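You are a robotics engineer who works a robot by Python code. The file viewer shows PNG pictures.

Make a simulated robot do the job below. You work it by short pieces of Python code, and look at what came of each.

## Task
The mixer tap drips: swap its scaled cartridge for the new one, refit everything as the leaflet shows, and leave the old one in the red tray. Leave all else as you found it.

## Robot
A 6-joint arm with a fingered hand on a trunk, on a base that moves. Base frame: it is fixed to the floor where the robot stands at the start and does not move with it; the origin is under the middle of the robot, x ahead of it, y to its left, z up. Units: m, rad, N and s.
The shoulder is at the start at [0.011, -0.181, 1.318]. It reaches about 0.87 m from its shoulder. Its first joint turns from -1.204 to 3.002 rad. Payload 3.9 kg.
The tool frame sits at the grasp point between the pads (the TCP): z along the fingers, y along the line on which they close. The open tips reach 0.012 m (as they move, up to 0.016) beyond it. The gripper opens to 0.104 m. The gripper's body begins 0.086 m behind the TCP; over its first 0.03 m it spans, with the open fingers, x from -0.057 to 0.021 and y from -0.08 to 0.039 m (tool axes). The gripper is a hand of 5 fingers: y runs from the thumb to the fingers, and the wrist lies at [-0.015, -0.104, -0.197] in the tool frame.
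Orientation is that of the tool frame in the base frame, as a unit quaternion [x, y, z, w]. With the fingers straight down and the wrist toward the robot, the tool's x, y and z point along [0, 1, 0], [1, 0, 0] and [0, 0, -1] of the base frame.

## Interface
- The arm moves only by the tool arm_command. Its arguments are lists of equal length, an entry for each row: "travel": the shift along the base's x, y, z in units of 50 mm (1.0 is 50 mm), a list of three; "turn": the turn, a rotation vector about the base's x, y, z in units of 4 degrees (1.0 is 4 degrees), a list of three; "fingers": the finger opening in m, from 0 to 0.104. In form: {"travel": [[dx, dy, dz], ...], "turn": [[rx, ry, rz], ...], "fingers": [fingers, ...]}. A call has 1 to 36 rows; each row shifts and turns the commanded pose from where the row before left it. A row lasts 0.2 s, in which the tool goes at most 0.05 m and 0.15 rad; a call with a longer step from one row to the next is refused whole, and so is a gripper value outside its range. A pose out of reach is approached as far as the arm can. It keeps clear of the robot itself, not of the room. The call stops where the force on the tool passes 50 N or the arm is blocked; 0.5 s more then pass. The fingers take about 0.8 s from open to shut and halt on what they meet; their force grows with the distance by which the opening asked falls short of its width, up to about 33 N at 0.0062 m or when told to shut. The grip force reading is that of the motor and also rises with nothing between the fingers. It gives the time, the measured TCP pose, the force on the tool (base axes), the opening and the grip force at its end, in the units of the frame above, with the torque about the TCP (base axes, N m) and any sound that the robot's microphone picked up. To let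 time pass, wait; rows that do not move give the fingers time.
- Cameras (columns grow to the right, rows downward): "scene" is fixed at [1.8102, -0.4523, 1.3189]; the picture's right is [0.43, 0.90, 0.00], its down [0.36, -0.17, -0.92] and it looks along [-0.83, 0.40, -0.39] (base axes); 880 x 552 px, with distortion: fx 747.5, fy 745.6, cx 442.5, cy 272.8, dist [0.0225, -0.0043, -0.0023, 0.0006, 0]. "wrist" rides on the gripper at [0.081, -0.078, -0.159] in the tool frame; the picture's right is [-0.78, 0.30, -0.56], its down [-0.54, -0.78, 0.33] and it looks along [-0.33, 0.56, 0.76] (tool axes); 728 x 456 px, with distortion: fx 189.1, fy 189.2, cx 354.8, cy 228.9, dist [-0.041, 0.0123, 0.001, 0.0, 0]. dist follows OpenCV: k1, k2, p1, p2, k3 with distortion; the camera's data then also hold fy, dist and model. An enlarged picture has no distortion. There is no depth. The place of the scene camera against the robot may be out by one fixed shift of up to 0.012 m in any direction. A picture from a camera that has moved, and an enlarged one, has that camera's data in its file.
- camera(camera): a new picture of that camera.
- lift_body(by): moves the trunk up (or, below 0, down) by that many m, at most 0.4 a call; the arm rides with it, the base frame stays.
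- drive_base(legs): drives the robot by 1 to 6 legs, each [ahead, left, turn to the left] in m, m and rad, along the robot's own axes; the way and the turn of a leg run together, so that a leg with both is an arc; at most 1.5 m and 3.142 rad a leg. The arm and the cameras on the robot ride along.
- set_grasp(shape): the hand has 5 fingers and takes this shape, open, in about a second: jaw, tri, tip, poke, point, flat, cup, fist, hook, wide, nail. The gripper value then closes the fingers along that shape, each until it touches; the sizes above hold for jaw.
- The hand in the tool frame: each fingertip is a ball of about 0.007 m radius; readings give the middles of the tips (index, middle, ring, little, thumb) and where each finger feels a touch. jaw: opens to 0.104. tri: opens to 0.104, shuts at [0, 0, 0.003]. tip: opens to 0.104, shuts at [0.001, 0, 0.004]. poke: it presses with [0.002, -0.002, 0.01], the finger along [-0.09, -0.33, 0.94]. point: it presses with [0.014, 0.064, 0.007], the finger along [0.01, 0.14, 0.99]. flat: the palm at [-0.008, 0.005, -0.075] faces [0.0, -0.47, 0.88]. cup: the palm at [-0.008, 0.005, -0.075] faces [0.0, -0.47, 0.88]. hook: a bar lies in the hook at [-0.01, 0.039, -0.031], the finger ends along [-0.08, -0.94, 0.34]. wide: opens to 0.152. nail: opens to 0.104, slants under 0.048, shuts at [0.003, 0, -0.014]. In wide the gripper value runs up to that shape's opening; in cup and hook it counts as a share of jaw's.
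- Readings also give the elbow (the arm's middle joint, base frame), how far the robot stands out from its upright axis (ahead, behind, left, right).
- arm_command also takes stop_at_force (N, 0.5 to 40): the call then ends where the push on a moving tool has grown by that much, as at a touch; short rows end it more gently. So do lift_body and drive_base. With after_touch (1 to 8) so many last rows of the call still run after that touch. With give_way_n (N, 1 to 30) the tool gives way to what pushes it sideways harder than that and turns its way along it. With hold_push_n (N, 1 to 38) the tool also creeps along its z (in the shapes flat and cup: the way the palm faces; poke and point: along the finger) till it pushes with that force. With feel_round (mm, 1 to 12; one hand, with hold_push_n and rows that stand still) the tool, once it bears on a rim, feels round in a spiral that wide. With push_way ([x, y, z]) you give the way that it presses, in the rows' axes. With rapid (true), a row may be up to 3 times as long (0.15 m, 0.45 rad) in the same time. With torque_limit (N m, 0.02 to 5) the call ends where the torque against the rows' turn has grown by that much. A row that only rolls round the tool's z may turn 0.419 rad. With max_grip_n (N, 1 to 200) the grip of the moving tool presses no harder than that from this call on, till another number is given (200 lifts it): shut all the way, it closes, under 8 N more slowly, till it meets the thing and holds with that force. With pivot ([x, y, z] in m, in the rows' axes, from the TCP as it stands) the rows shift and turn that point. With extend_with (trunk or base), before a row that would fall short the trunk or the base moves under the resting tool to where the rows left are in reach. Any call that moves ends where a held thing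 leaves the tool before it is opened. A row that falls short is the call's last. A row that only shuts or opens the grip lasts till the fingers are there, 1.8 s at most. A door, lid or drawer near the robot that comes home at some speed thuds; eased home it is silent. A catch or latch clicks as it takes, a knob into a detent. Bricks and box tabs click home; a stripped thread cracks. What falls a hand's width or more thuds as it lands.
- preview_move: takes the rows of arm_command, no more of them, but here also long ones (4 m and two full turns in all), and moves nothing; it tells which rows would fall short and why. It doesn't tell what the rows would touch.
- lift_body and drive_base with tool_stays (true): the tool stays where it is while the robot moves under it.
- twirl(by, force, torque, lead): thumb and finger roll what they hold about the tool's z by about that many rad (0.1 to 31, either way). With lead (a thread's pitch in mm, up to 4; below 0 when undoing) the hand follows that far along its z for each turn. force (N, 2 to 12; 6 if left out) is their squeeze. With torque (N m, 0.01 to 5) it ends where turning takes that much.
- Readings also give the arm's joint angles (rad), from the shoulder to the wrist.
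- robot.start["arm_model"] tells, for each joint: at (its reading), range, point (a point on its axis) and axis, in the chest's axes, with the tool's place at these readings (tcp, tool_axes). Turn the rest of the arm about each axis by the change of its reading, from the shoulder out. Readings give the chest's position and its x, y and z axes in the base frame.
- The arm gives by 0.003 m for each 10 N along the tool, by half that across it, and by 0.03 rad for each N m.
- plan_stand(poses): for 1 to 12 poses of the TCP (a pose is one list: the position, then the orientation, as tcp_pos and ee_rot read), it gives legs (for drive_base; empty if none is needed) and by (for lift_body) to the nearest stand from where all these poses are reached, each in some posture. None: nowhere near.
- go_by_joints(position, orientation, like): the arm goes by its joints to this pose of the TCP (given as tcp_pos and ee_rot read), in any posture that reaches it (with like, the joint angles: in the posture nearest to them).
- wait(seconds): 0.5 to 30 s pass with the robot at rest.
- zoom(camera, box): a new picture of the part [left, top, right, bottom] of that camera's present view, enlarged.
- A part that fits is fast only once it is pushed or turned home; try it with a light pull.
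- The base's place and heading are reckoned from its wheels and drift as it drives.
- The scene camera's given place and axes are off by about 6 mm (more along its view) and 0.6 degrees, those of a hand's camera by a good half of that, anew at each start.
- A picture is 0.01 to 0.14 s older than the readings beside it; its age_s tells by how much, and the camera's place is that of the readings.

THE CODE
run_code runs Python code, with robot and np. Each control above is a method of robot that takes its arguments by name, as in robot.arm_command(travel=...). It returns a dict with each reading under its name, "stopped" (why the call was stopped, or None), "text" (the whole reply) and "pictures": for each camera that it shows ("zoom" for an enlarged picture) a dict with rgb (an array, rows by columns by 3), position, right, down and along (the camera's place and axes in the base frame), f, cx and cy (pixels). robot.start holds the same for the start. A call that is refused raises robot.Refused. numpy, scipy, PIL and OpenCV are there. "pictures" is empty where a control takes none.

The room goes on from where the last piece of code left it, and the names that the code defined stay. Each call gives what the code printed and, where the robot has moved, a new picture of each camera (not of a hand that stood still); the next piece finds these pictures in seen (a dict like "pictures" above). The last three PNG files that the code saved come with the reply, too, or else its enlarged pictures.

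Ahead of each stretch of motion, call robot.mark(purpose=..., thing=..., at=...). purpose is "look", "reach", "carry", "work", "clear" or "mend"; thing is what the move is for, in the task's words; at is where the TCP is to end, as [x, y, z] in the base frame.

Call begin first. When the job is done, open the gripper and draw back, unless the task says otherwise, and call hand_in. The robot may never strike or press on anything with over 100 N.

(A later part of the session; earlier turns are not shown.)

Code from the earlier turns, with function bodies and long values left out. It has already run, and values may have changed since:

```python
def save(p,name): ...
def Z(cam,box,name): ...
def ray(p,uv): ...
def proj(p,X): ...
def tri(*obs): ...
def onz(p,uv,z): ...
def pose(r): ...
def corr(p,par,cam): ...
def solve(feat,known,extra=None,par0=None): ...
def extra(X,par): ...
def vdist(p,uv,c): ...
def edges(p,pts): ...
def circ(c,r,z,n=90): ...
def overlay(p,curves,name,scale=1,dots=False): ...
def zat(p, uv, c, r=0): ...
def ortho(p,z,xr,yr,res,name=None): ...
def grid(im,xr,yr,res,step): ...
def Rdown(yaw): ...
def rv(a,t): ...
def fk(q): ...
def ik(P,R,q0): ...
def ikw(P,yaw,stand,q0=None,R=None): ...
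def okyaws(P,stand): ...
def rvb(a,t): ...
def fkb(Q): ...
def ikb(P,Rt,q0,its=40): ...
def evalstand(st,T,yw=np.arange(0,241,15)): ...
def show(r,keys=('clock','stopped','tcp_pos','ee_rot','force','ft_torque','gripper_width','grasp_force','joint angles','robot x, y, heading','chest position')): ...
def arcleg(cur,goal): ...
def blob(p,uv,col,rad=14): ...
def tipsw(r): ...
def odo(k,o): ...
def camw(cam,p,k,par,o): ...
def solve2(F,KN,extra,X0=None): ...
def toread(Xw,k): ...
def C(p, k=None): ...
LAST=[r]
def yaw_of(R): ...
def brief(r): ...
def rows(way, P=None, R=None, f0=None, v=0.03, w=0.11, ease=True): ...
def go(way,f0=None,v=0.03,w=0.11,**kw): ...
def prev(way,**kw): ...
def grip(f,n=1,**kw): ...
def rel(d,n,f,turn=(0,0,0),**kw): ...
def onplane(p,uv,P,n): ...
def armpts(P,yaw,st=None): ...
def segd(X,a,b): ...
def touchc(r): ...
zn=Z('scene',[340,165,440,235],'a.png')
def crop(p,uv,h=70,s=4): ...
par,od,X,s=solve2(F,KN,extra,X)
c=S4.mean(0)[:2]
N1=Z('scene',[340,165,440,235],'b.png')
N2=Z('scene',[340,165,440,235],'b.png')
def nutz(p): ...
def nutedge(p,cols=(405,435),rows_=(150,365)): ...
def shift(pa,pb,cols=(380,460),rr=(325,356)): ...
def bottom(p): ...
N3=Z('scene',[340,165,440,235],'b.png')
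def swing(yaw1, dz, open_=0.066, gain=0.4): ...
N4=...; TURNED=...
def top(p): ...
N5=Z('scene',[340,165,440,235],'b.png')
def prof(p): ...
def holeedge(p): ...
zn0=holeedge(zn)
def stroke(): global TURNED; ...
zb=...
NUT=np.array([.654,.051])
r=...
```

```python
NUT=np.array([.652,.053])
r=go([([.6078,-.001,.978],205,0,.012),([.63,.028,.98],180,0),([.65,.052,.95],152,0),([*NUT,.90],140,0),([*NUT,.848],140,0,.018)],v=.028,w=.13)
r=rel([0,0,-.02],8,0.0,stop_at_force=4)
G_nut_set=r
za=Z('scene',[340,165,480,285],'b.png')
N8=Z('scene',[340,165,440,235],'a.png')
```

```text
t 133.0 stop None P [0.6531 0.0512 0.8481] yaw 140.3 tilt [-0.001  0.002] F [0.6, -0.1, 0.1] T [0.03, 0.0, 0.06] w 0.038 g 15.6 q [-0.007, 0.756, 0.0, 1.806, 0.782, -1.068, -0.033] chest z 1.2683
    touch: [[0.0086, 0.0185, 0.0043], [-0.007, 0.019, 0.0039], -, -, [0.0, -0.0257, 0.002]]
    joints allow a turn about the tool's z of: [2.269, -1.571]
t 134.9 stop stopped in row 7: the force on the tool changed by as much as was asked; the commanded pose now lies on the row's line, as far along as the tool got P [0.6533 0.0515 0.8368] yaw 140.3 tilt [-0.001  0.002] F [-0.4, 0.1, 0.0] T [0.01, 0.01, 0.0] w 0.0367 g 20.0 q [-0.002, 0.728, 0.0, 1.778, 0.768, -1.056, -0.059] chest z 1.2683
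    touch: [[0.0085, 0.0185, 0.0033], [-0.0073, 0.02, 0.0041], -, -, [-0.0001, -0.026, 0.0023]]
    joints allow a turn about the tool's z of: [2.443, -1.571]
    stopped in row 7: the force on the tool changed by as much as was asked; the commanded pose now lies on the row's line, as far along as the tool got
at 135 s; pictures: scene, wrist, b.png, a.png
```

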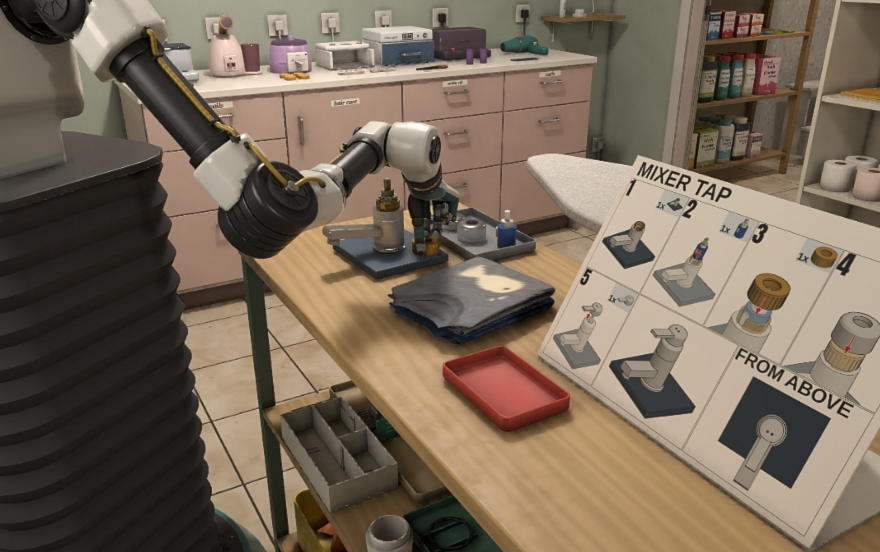

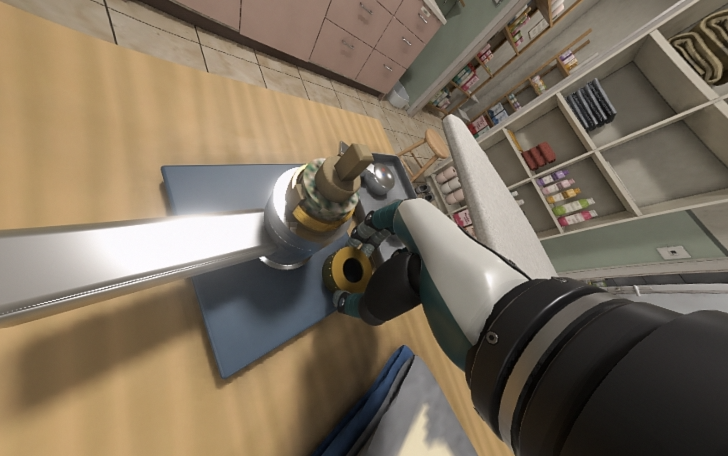

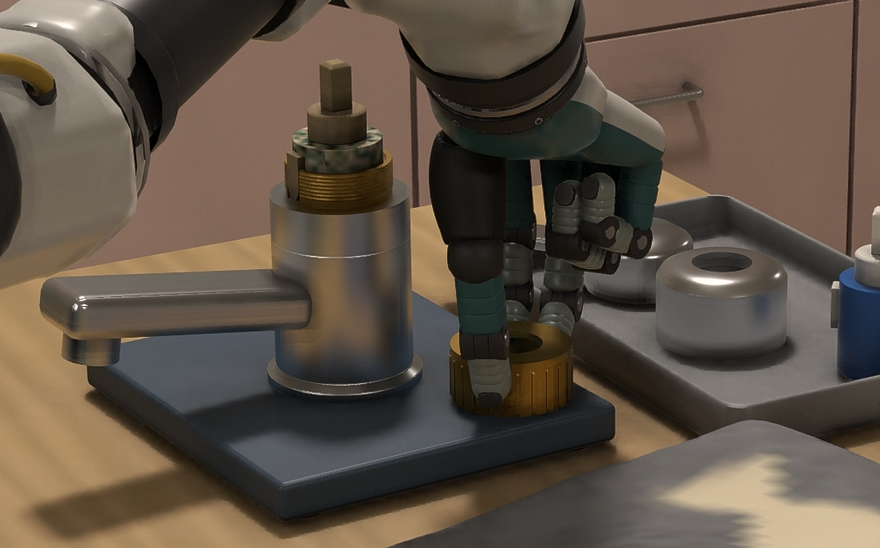

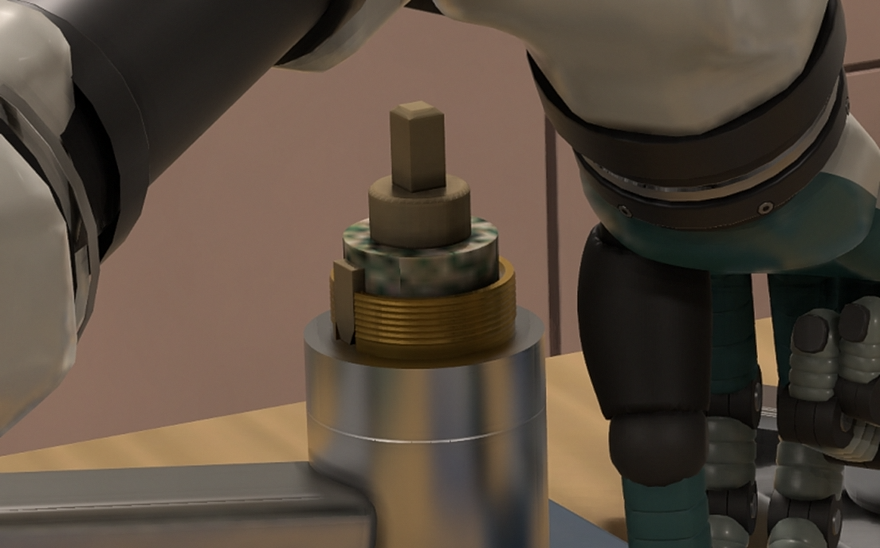

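```python
zk=Z('wrist',[250,135,400,250],'a.png'); zk['k']=2
for n,uv,rr in [('body top',(421,259),.0175),('thread top',(422,297),.021),('collar top',(420,203),.0115),('tap top',(424,368),.0277),('key bottom',(346,343),.021),('key top',(346,268),.021)]:
    print(n,zat(C(N8),uv,c,rr))
print('cart edges',[vdist(C(N8),uv,c) for uv in [(343,245),(498,240)]],'thread',[vdist(C(N8),uv,c) for uv in [(331,290),(516,290)]])
robot.mark(purpose='clear',thing='cartridge nut',at=[*NUT,0.9])
r=robot.arm_command(travel=[[0,0,0],[0,0,0],[0,0,.2],[0,0,.45],[0,0,.6]],turn=[[0,0,0]]*5,fingers=[.056,.066,.066,.066,.066]); brief(r)
robot.mark(purpose='reach',thing='old cartridge',at=[*c,0.931])
r=go([([.648,.047,.95],138,.055),([.63,.025,.972],135,.045,.025),([.612,.003,.97],131,.04,.02),([*c,.95],130,.04,.011)],v=.028)
print(r['fingertips'])
zw_k=Z('wrist',[280,220,410,302],'b.png'); zw_k['k']=2
overlay(zw_k,[circ(c,.0175,.9195),circ(c,.0115,.9305),circ(c,.021,.9105)],'b.png',1.5)
```

```text
body top [ 0.6242 -0.0077  0.9183]
thread top [ 0.6275 -0.009   0.9106]
collar top [ 0.6187 -0.0054  0.9295]
tap top [ 0.6337 -0.0114  0.8962]
key bottom [ 0.6127 -0.022   0.8973]
key top [ 0.6138 -0.0217  0.9152]
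cart edges [np.float64(-0.01739341609624585), np.float64(0.01748941450603713)] thread [np.float64(-0.02048274785514384), np.float64(0.021246422096291545)]
t 137.3 stop None P [0.6539 0.0508 0.8978] yaw 140.3 tilt [-0.001  0.002] F [-0.5, 0.2, 0.4] T [-0.02, 0.0, 0.0] w 0.0664 g 0.0 q [-0.016, 0.89, 0.0, 1.915, 0.852, -1.105, 0.086] chest z 1.2683
    joints allow a turn about the tool's z of: [2.094, -1.396]
t 140.0 stop None P [0.606  0.0006 0.9505] yaw 130.0 tilt [ 0.001 -0.002] F [-0.4, 0.8, -0.7] T [0.01, -0.02, 0.0] w 0.04 g 0.1 q [0.072, 0.663, 0.0, 2.166, 0.545, -1.471, 0.344] chest z 1.2683
    joints allow a turn about the tool's z of: [1.571, -1.571]
[[0.0093, 0.0269, 0.0034], [-0.0094, 0.0271, 0.0037], [-0.0249, -0.0071, -0.055], [-0.0362, -0.0086, -0.063], [0.0003, -0.028, 0.0033]]
at 140 s; pictures: scene, wrist, a.png, b.png
```

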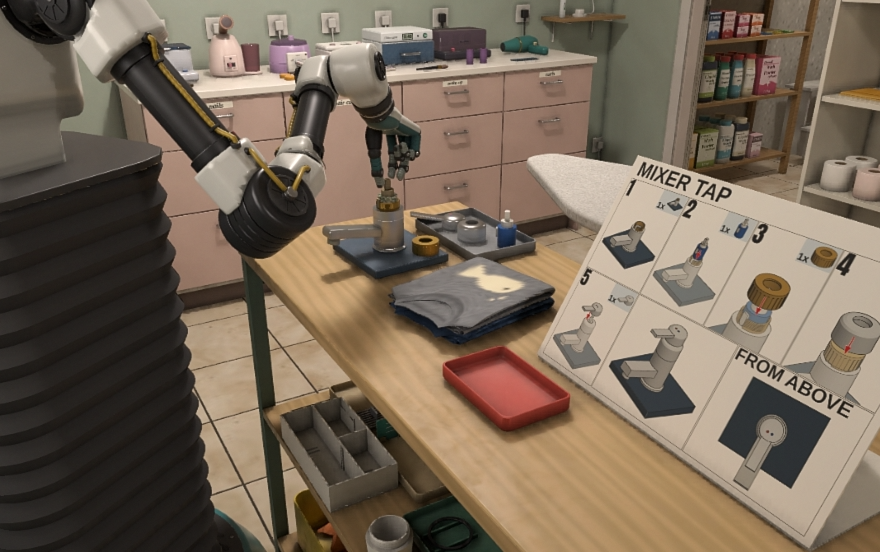

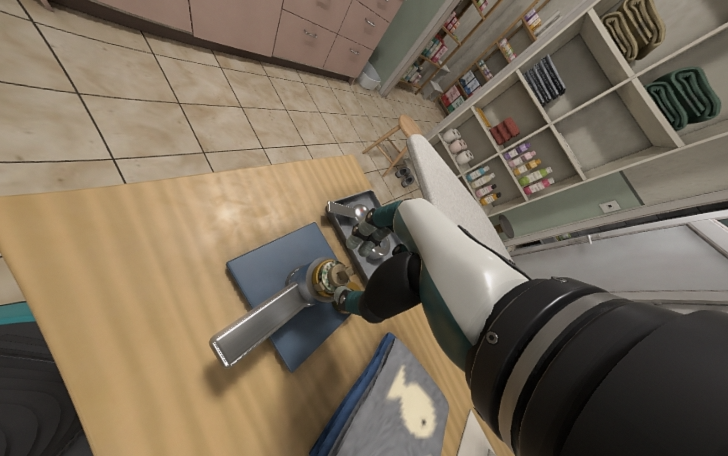

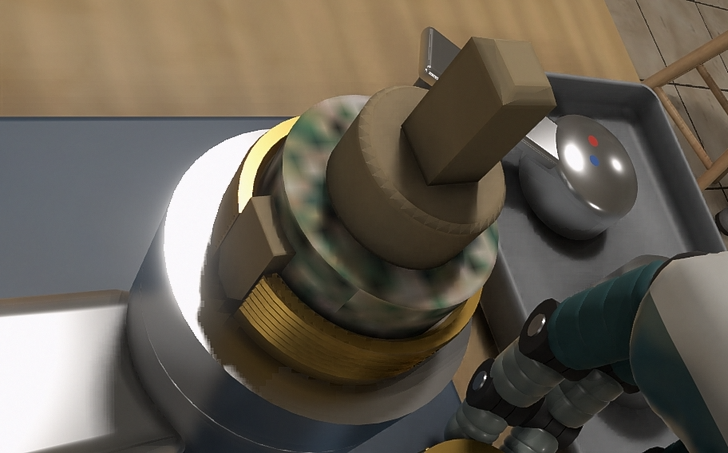

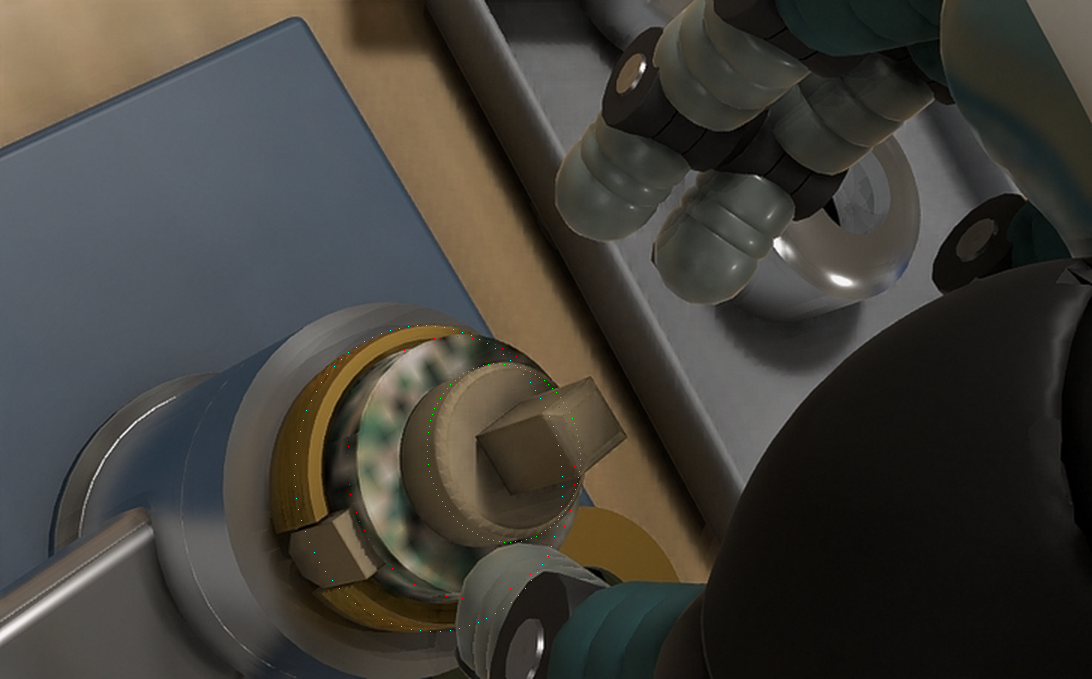

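```python
r=go([([.6074,-.0008,.9312],130,.038,.007),([.6074,-.0008,.9312],130,.03),([.6074,-.0008,.9312],130,0.0)],max_grip_n=28)
print(r['fingertips']);print(touchc(r)); G_old=r
zo=Z('scene',[340,155,440,225],'a.png')
zw_o=Z('wrist',[290,215,420,297],'b.png'); zw_o['k']=2
```

```text
t 142.9 stop None P [ 0.6067 -0.0016  0.9308] yaw 129.9 tilt [ 0.001 -0.002] F [-1.1, 0.2, -0.2] T [-0.01, -0.01, -0.05] w 0.0116 g 28.0 q [0.038, 0.637, 0.0, 2.143, 0.513, -1.426, 0.323] chest z 1.2689
    mean force: [-0.75, 0.28, 0.41]
    touch: [[0.0067, 0.0056, 0.0035], [-0.0051, 0.0083, 0.0051], -, -, [-0.0005, -0.0143, 0.0025]]
    joints allow a turn about the tool's z of: [1.571, -1.571]
[[0.0095, 0.0089, 0.0033], [-0.0063, 0.0121, 0.0041], [-0.0253, -0.0062, -0.0607], [-0.036, -0.0084, -0.0657], [0.0004, -0.0182, 0.0018]]
(array([-0.0014, -0.0027]), np.float64(0.011618356163154153), array([ 0.6095, -0.0028,  0.9271]))
at 143 s; pictures: scene, wrist, a.png, b.png
```

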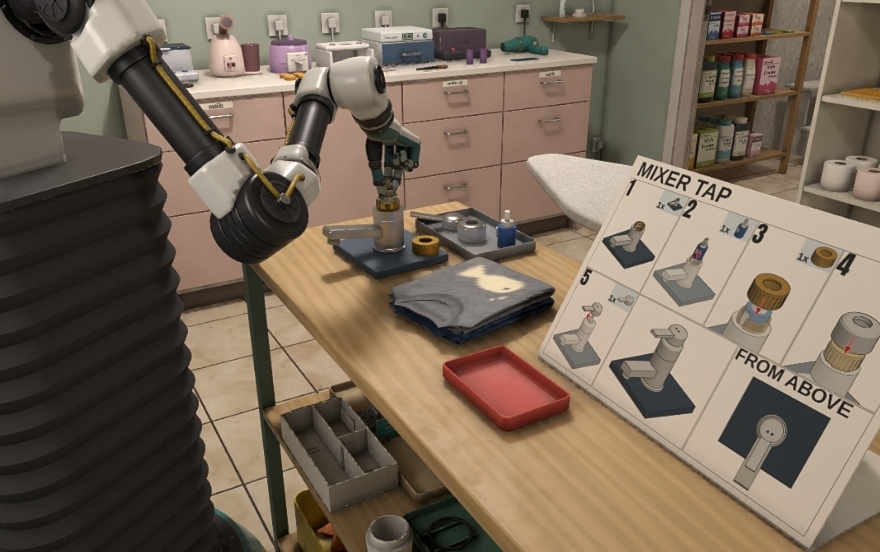

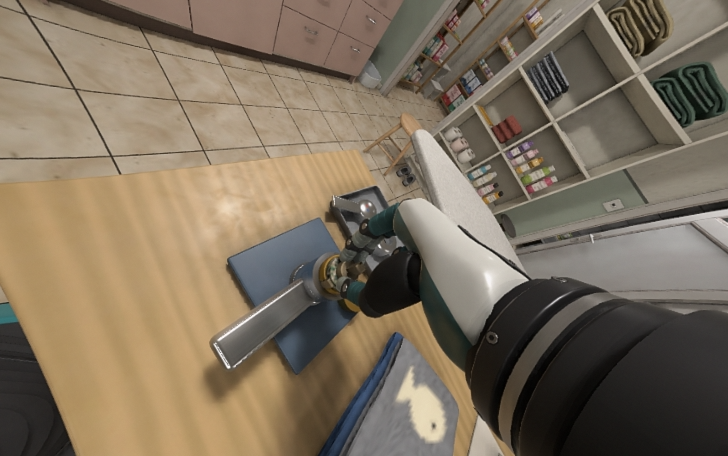

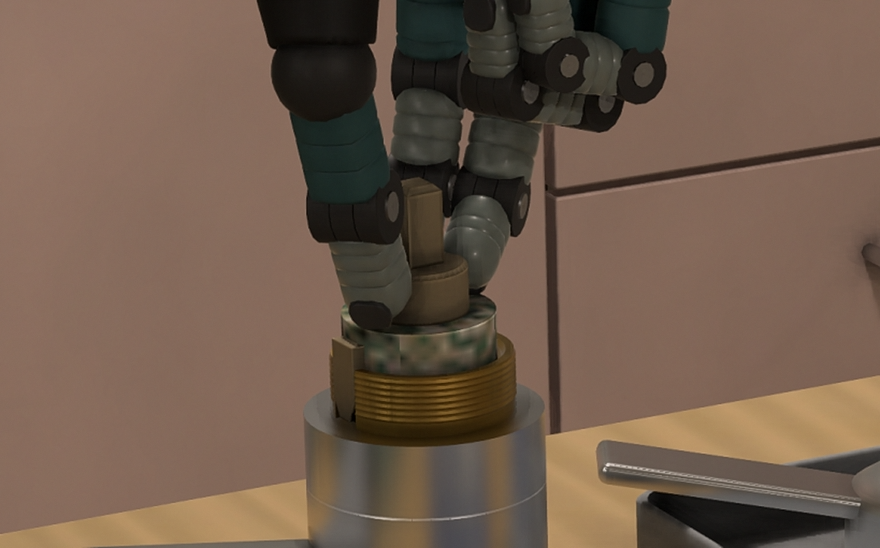

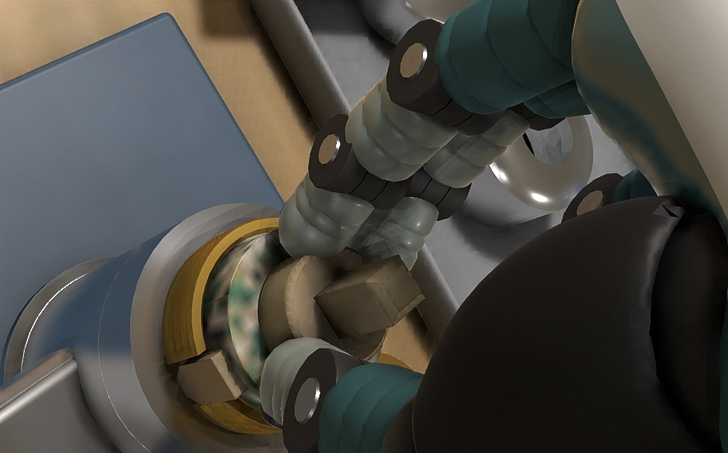

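```python
robot.mark(purpose='work',thing='old cartridge',at=[*c,0.985])
r=rel([0,0,.052],12,0.0,stop_at_force=22)
print(r['fingertips'])
zo2=Z('scene',[330,140,450,230],'a.png')
zw_o2=Z('wrist',[270,225,400,307],'b.png'); zw_o2['k']=2
```

```text
t 145.1 stop stopped in row 9: the held thing left the tool; the commanded pose is now the measured one P [ 0.6078 -0.0021  0.9616] yaw 130.0 tilt [-0.001 -0.003] F [-0.7, 0.1, -0.1] T [0.03, -0.01, 0.02] w 0.0 g 28.6 q [0.073, 0.707, 0.0, 2.194, 0.578, -1.484, 0.38] chest z 1.2689
    joints allow a turn about the tool's z of: [1.396, -1.571]
    stopped in row 9: the held thing left the tool; the commanded pose is now the measured one
[[0.0081, -0.0008, 0.0025], [-0.0105, -0.0095, -0.0038], [-0.0253, -0.0038, -0.0666], [-0.037, -0.005, -0.0705], [0.0001, 0.0056, -0.0041]]
at 145 s; pictures: scene, wrist, a.png, b.png
```

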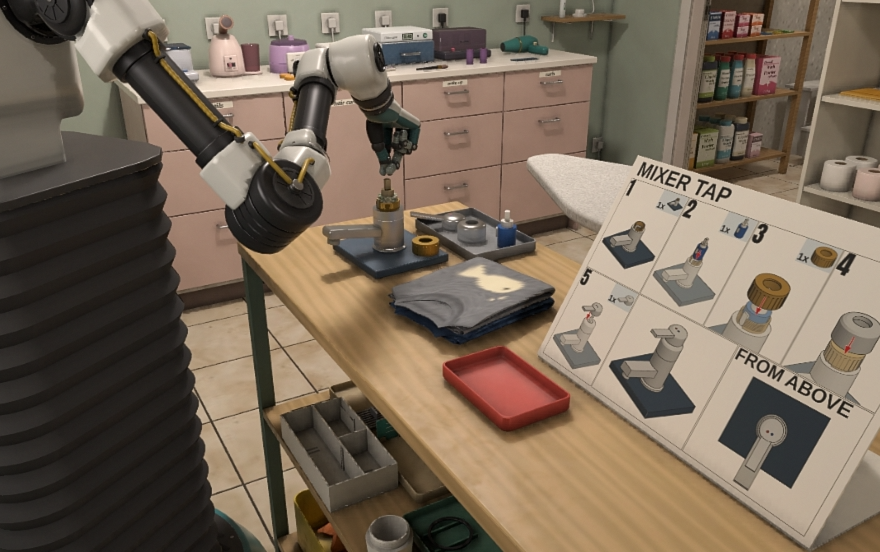

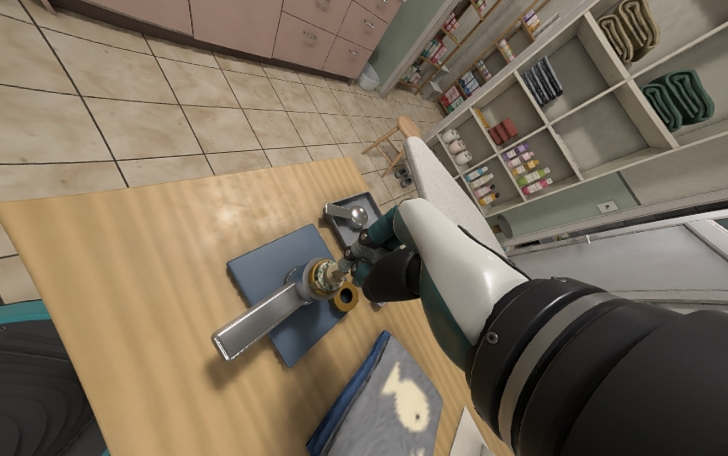

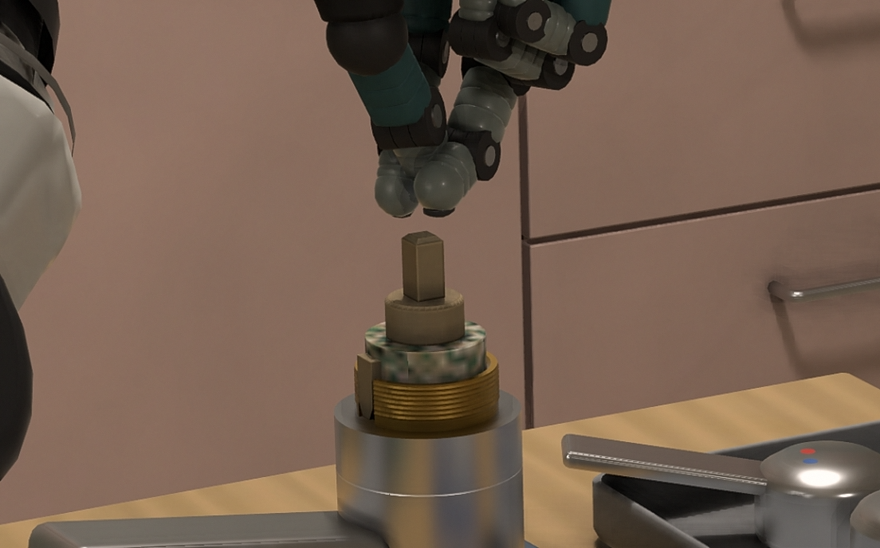

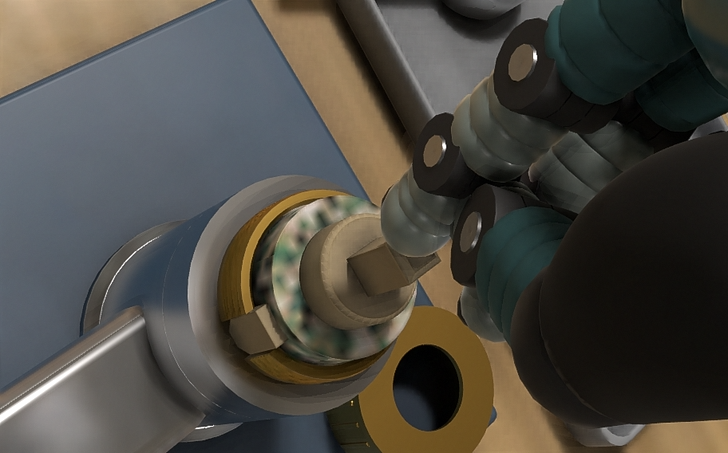

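```python
robot.mark(purpose='mend',thing='old cartridge',at=[*c,0.939])
r=go([([*c,.968],98.5,.04)],f0=0.01,w=.14)
r=robot.set_grasp(shape='tip'); brief(r); print(r['fingertips'])
r=go([([*c,.966],98.5,.05),([*c,.963],98.5,.03),([*c,.958],98.5,.026)])
print(r['fingertips'])
zo3=Z('scene',[330,140,450,230],'a.png')
zw_o3=Z('wrist',[280,225,410,307],'b.png'); zw_o3['k']=2
```

```text
t 146.5 stop None P [ 0.6074 -0.0025  0.969 ] yaw 98.5 tilt [-0.002  0.004] F [0.9, 0.2, 1.2] T [0.0, 0.0, -0.01] w 0.0392 g 0.1 q [0.215, 0.309, 0.0, 2.147, -0.03, -1.782, 0.553] chest z 1.2679
    joints allow a turn about the tool's z of: [0.873, -2.094]
t 147.4 stop None P [ 0.6072 -0.0024  0.969 ] yaw 98.6 tilt [-0.     0.004] F [0.5, -0.1, 0.3] T [0.01, -0.03, -0.06] w 0.102 g 0.0 q [0.216, 0.307, 0.0, 2.145, -0.031, -1.784, 0.55] chest z 1.2679
[[0.0004, 0.0569, 0.003], [-0.0085, -0.0018, -0.0428], [-0.0251, -0.0074, -0.0561], [-0.0358, -0.0079, -0.062], [0.0002, -0.059, 0.0017]]
t 148.5 stop None P [ 0.6075 -0.0004  0.9587] yaw 98.6 tilt [ 0.    -0.006] F [0.0, 0.3, 0.0] T [-0.03, -0.05, -0.05] w 0.0406 g 0.1 q [0.201, 0.305, 0.0, 2.126, -0.03, -1.756, 0.553] chest z 1.2679
    joints allow a turn about the tool's z of: [0.873, -2.094]
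[[0.0003, 0.022, 0.004], [-0.0083, -0.0041, -0.0477], [-0.0251, -0.0074, -0.0561], [-0.0358, -0.0079, -0.062], [0.0, -0.0333, 0.0032]]
at 149 s; pictures: scene, wrist, a.png, b.png
```

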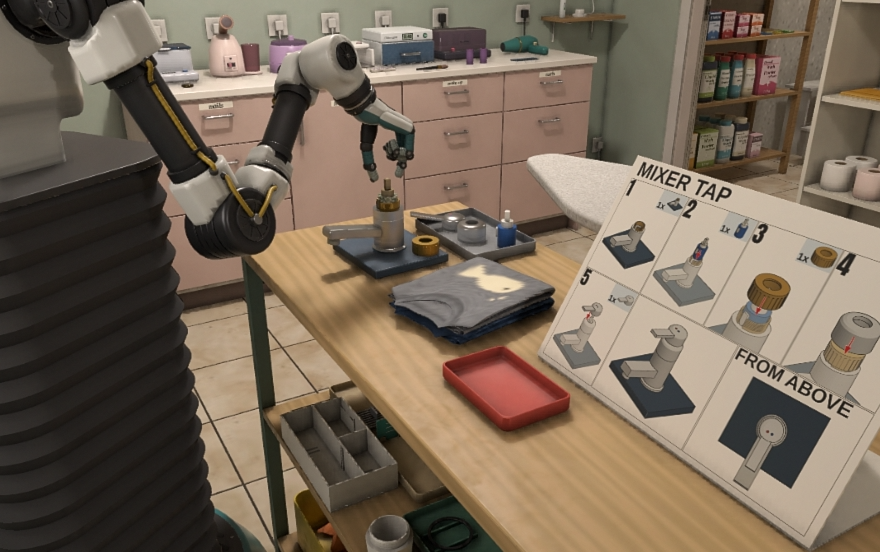

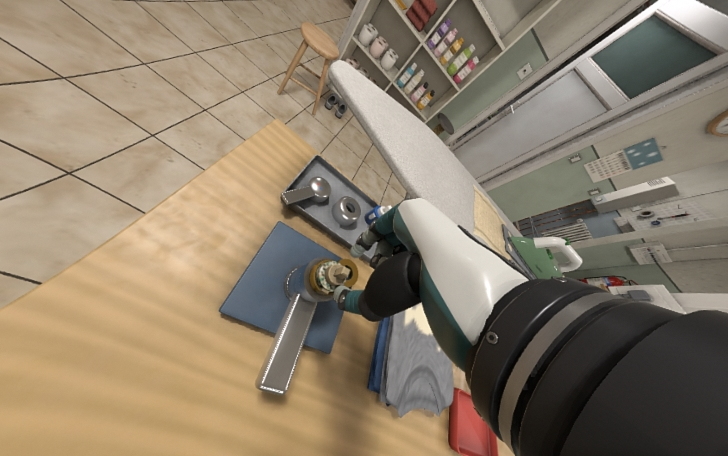

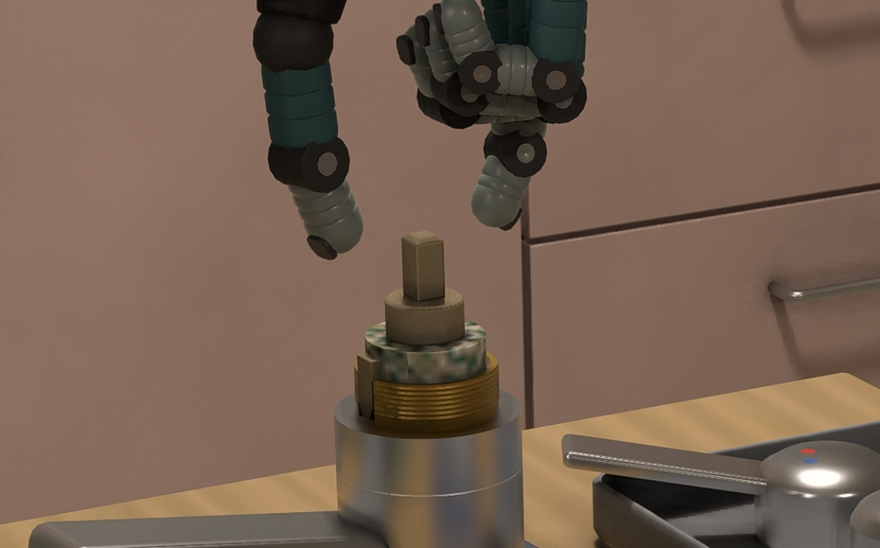

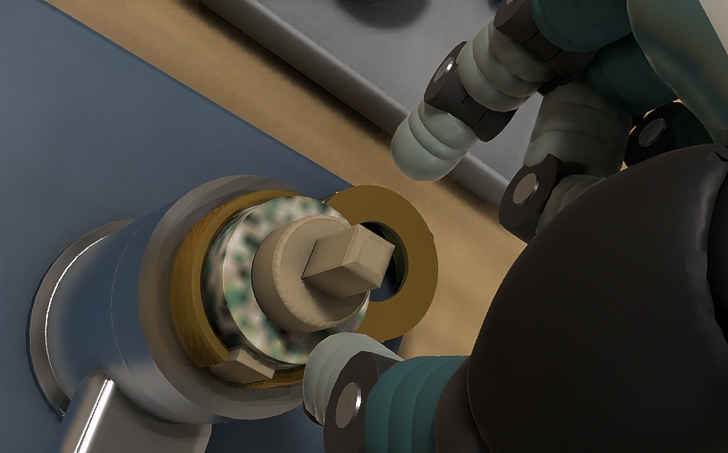

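```python
r=go([([.6078,-.0012,.941],98.5,.024,.006),([.6078,-.0012,.941],98.5,.016),([.6078,-.0012,.941],98.5,0.0),([.6078,-.0012,.941],98.5,0.0)],max_grip_n=200)
print(r['fingertips']); G_old=r
zo=Z('scene',[340,155,440,225],'a.png')
zw_o=Z('wrist',[280,225,410,307],'b.png'); zw_o['k']=2
```

```text
t 151.1 stop None P [ 0.6079 -0.0014  0.94  ] yaw 98.6 tilt [ 0.    -0.004] F [-0.1, -0.6, 0.4] T [0.01, 0.01, -0.01] w 0.0118 g 32.7 q [0.166, 0.291, 0.0, 2.105, -0.047, -1.698, 0.559] chest z 1.2679
    mean force: [0.19, -0.58, -0.01]
    touch: [[0.002, 0.0052, 0.0019], -, -, -, [0.0004, -0.0039, 0.0013]]
    joints allow a turn about the tool's z of: [1.047, -2.094]
[[0.0026, 0.0093, 0.0019], [-0.0088, -0.0036, -0.057], [-0.026, -0.0054, -0.0641], [-0.0356, -0.0068, -0.0683], [-0.0003, -0.0083, 0.0018]]
at 151 s; pictures: scene, wrist, a.png, b.png
```

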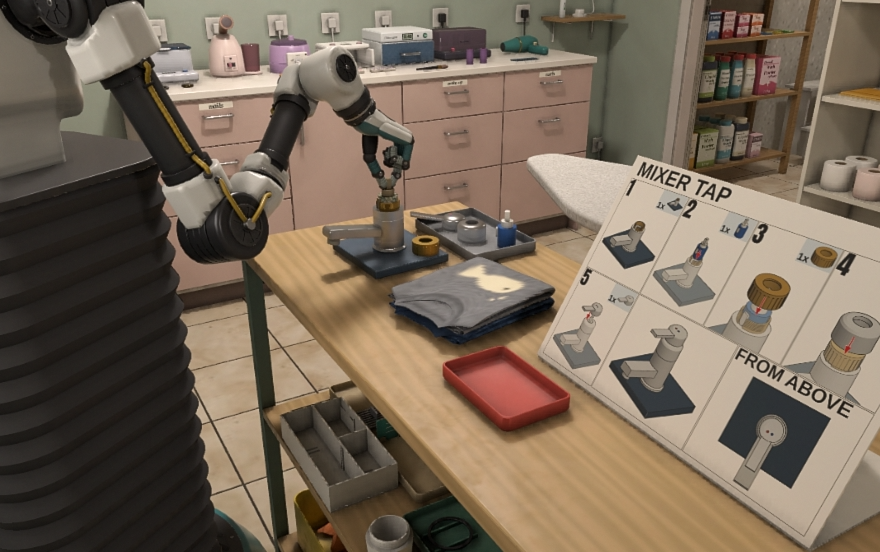

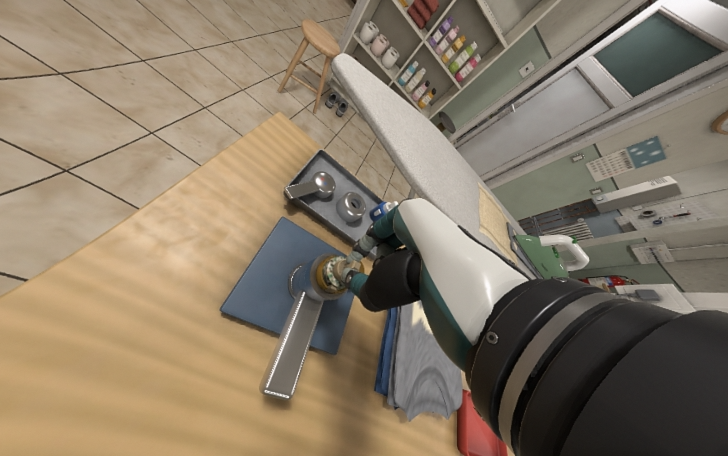

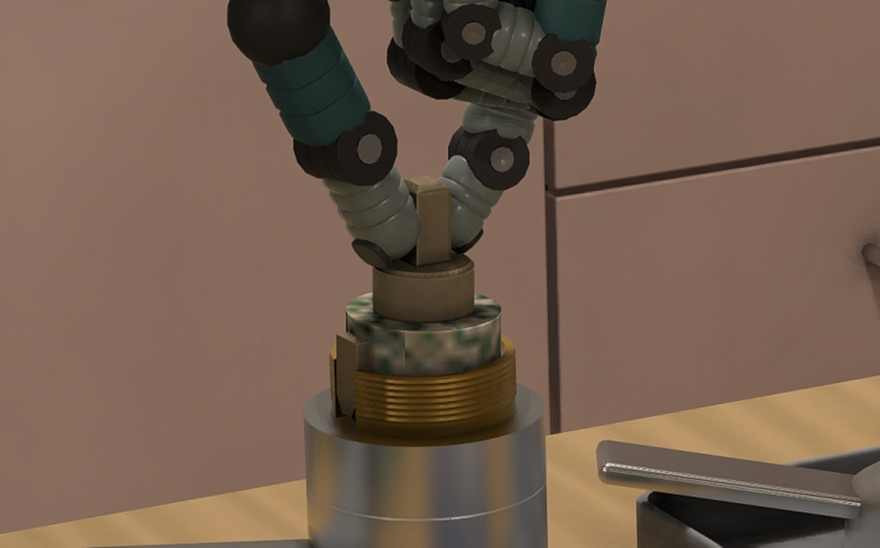

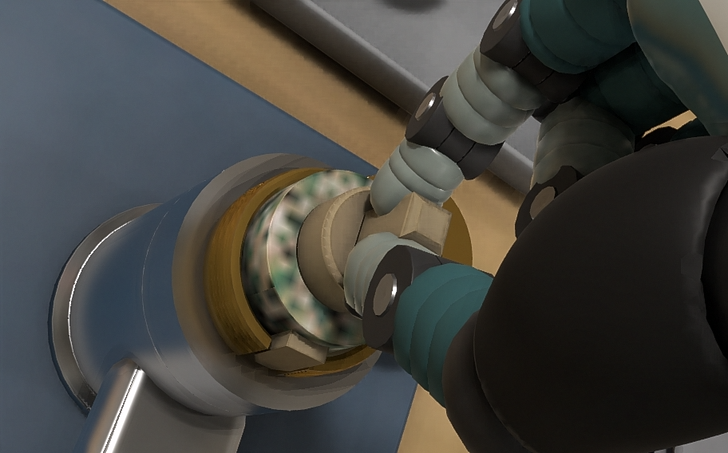

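```python
robot.mark(purpose='work',thing='old cartridge',at=[*c,0.99])
r=rel([0,0,.008],4,0.0,stop_at_force=14)
print(r['fingertips'])
zo=Z('scene',[340,155,440,225],'a.png')
```

```text
t 152.8 stop None P [ 0.6065 -0.0019  0.9474] yaw 98.5 tilt [0.006 0.   ] F [-0.5, 0.6, -1.0] T [0.05, 0.01, 0.0] w 0.0115 g 32.4 q [0.176, 0.291, 0.0, 2.117, -0.052, -1.721, 0.552] chest z 1.2679
    touch: [[0.0021, 0.0046, 0.0018], -, -, -, [0.0007, -0.0042, 0.0016]]
    joints allow a turn about the tool's z of: [1.047, -2.094]
[[0.0026, 0.0093, 0.0019], [-0.009, -0.0018, -0.0592], [-0.0248, -0.0051, -0.0645], [-0.0369, -0.0044, -0.0703], [-0.0003, -0.0083, 0.0018]]
at 153 s; pictures: scene, wrist, a.png
```

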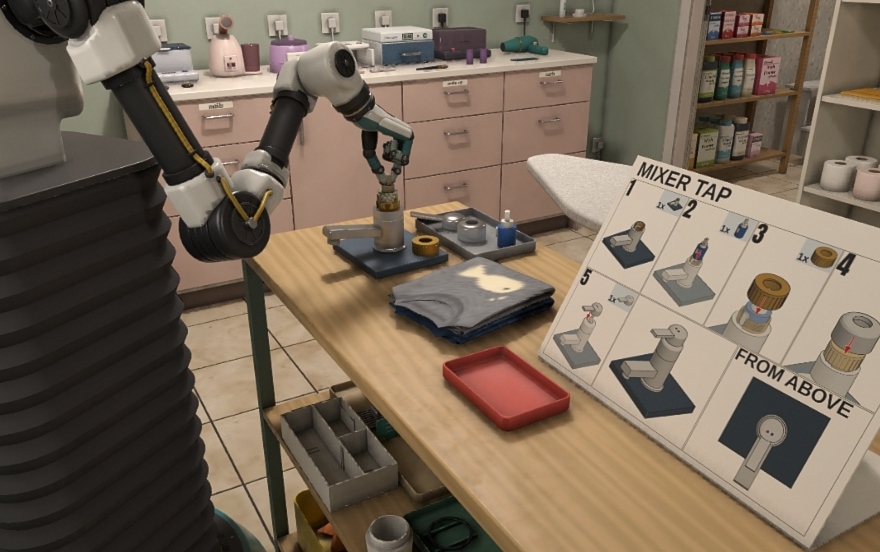

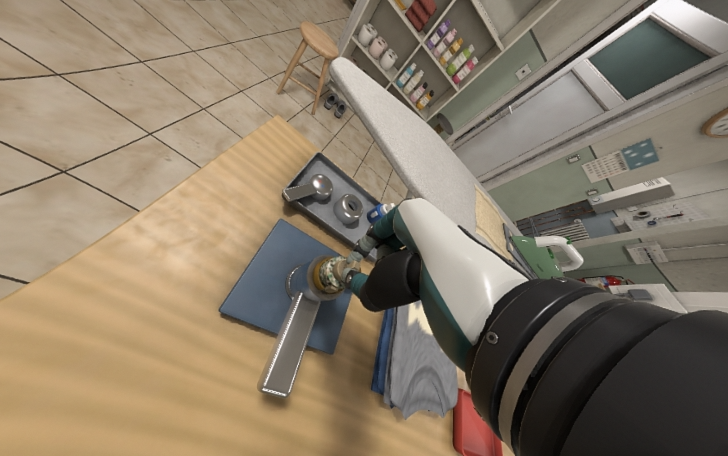

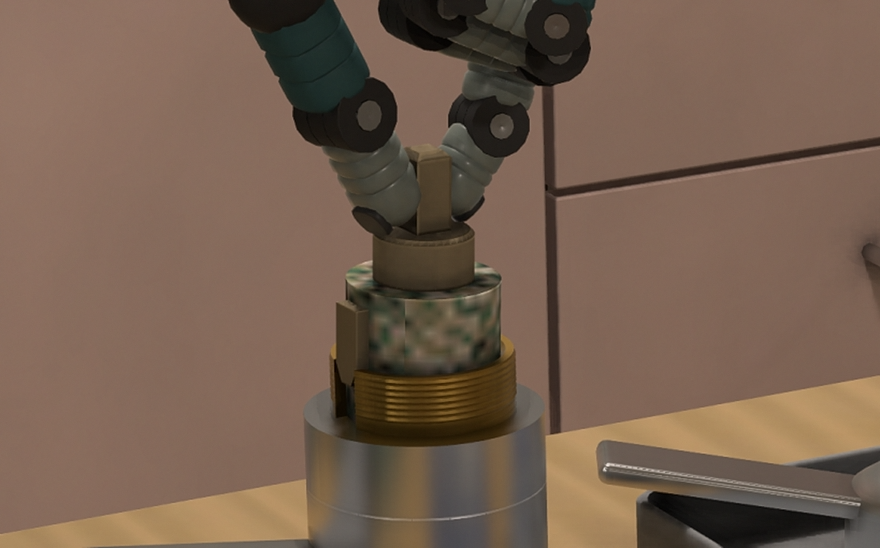

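```python
r=rel([0,0,.046],9,0.0,stop_at_force=14,max_grip_n=20)
print(r['fingertips'])
zo2=Z('scene',[330,140,450,230],'a.png')
zw_o2=Z('wrist',[270,230,400,312],'b.png'); zw_o2['k']=2
```

```text
t 155.1 stop None P [ 0.6098 -0.0006  0.9944] yaw 98.5 tilt [0.004 0.   ] F [-0.3, -0.2, 0.0] T [0.03, -0.01, -0.01] w 0.0122 g 19.8 q [0.274, 0.325, 0.0, 2.175, -0.01, -1.871, 0.539] chest z 1.2679
    touch: [[0.0038, 0.0049, 0.0018], -, -, -, [0.0021, -0.0039, 0.0011]]
    joints allow a turn about the tool's z of: [0.698, -2.094]
[[0.0035, 0.0089, 0.0032], [-0.009, -0.0018, -0.0592], [-0.0257, -0.0039, -0.065], [-0.0368, -0.0045, -0.0717], [0.001, -0.0089, 0.0009]]
at 155 s; pictures: scene, wrist, a.png, b.png
```

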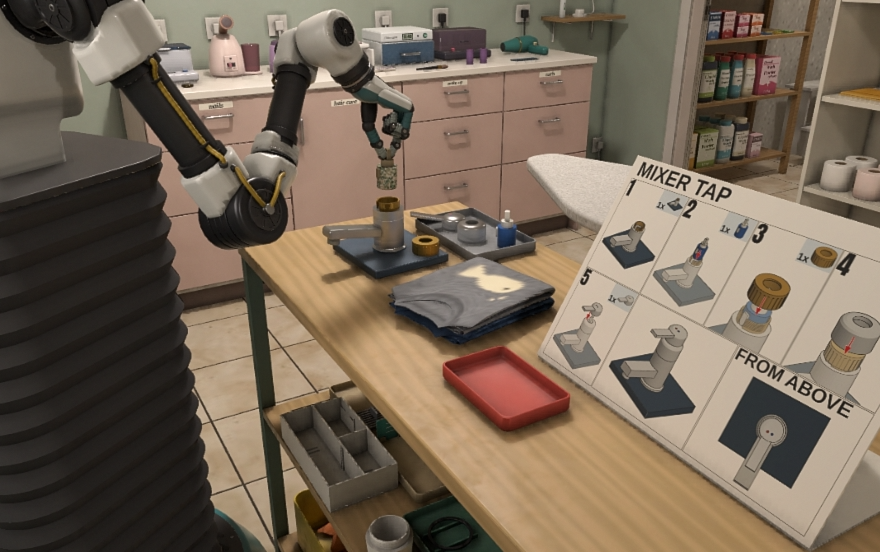

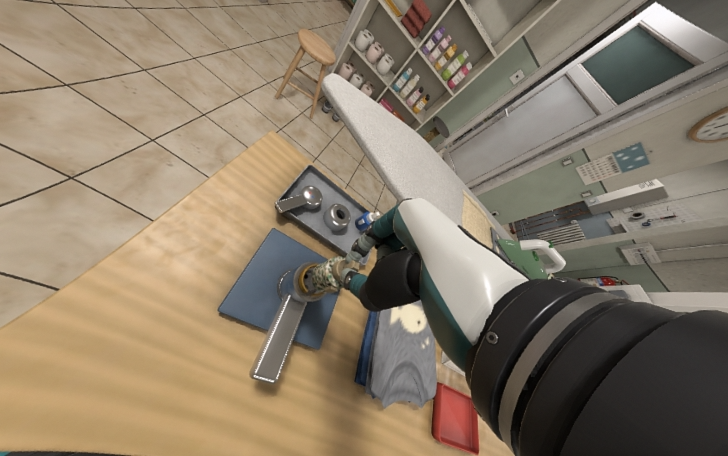

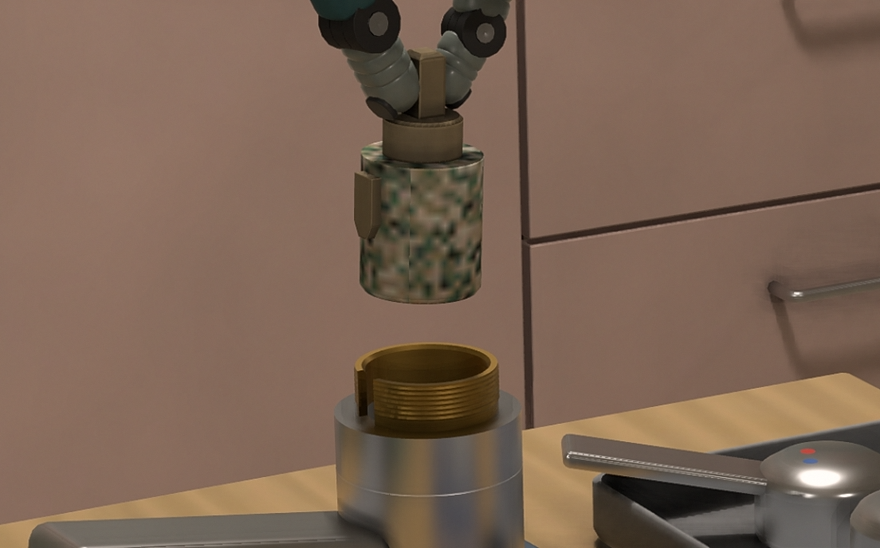

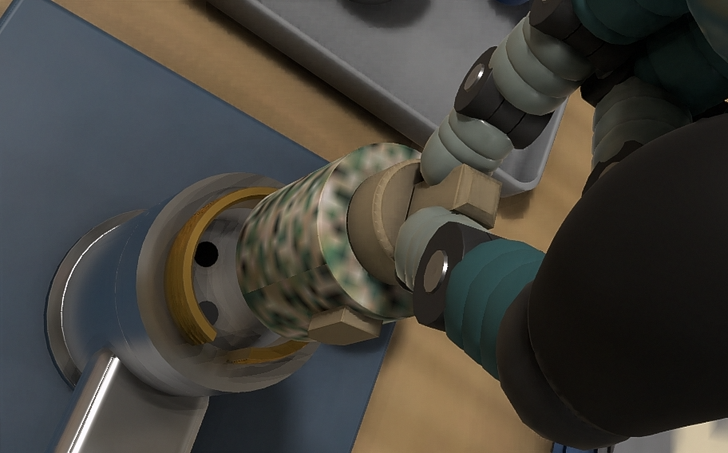

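```python
RT=np.array([toread(X[n],2) for n in('rt--','rt+-','rt++','rt-+')]);print(RT,RT.mean(0),toread(X['leaf'],2))
xb,yb,h=LAST[0]['robot x, y, heading']
for dh in (-28,-33,-38):
    st=(xb,yb,h+np.radians(dh),1.268)
    for P in ([1.088,-.038,.95],[1.088,-.038,.865]):
        Q,e,sv,el,f0,fe,w6,w7=armpts(P,98.5+dh,st);print(dh,P,Q.round(2),round(e,4),round(sv,3),el)
```

```text
[[ 1.0298 -0.0905  0.8209]
 [ 1.1736 -0.0774  0.8209]
 [ 1.164   0.0159  0.8211]
 [ 1.0223  0.002   0.821 ]] [ 1.0975 -0.0375  0.821 ] [1.0392 0.0477 0.8063]
-28 [1.088, -0.038, 0.95] [-0.46  1.52  1.82  0.77 -0.77  1.18] 0.0142 0.013 [ 1.1201 -0.4283  1.243 ]
-28 [1.088, -0.038, 0.865] [-0.14  0.97  1.65  0.54 -0.97  0.76] 0.0 0.069 [ 1.0678 -0.4546  1.0821]
-33 [1.088, -0.038, 0.95] [ 0.13  0.89  1.75  0.52 -1.3   0.69] 0.0 0.069 [ 1.0539 -0.443   1.0692]
-33 [1.088, -0.038, 0.865] [ 0.11  0.73  1.58  0.38 -1.14  0.6 ] 0.0 0.099 [ 1.0165 -0.4475  1.0283]
-38 [1.088, -0.038, 0.95] [ 0.35  0.62  1.65  0.3  -1.43  0.54] 0.0 0.1 [ 0.996  -0.4201  1.028 ]
-38 [1.088, -0.038, 0.865] [ 0.28  0.53  1.49  0.21 -1.22  0.52] 0.0 0.118 [ 0.9717 -0.4329  1.0048]
at 155 s; pictures: none, as the robot has not moved
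```

```python
RED=np.array([1.09,-.038])
robot.mark(purpose='carry',thing='old cartridge',at=[*RED,0.866])
HOME=list(LAST[0]['robot x, y, heading'])
r=robot.drive_base(legs=[[0,0,float(np.radians(-36))]]); brief(r); print(r['robot x, y, heading'])
y_=yaw_of(pose(r)[1])
r=go([([1.04,-.06,.965],y_,0),([1.08,-.041,.925],y_,0),([*RED,.885],y_,0,.015)],v=.028)
zr=Z('scene',[420,260,600,450],'a.png')
```

```text
t 157.0 stop None P [ 0.9415 -0.102   0.9948] yaw 62.3 tilt [0.004 0.001] F [-0.8, -0.2, 0.5] T [0.03, -0.03, 0.0] w 0.0122 g 20.1 q [0.272, 0.325, 0.0, 2.176, -0.01, -1.871, 0.539] chest z 1.2677
    touch: [[0.0029, 0.0048, 0.0018], -, -, -, [0.0025, -0.0039, 0.0006]]
[0.6234, -0.5568, 1.627]
t 159.5 stop None P [ 1.0887 -0.0378  0.8842] yaw 62.3 tilt [ 0.004 -0.001] F [-0.1, -1.1, -0.6] T [0.01, -0.03, 0.01] w 0.0121 g 20.0 q [0.227, 0.644, 0.0, 1.613, 0.298, -1.262, 0.574] chest z 1.2685
    touch: [[0.0042, 0.0052, 0.0016], -, -, -, [0.0029, -0.0039, 0.0015]]
    joints allow a turn about the tool's z of: [1.92, -1.745]
at 160 s; pictures: scene, wrist, a.png
```

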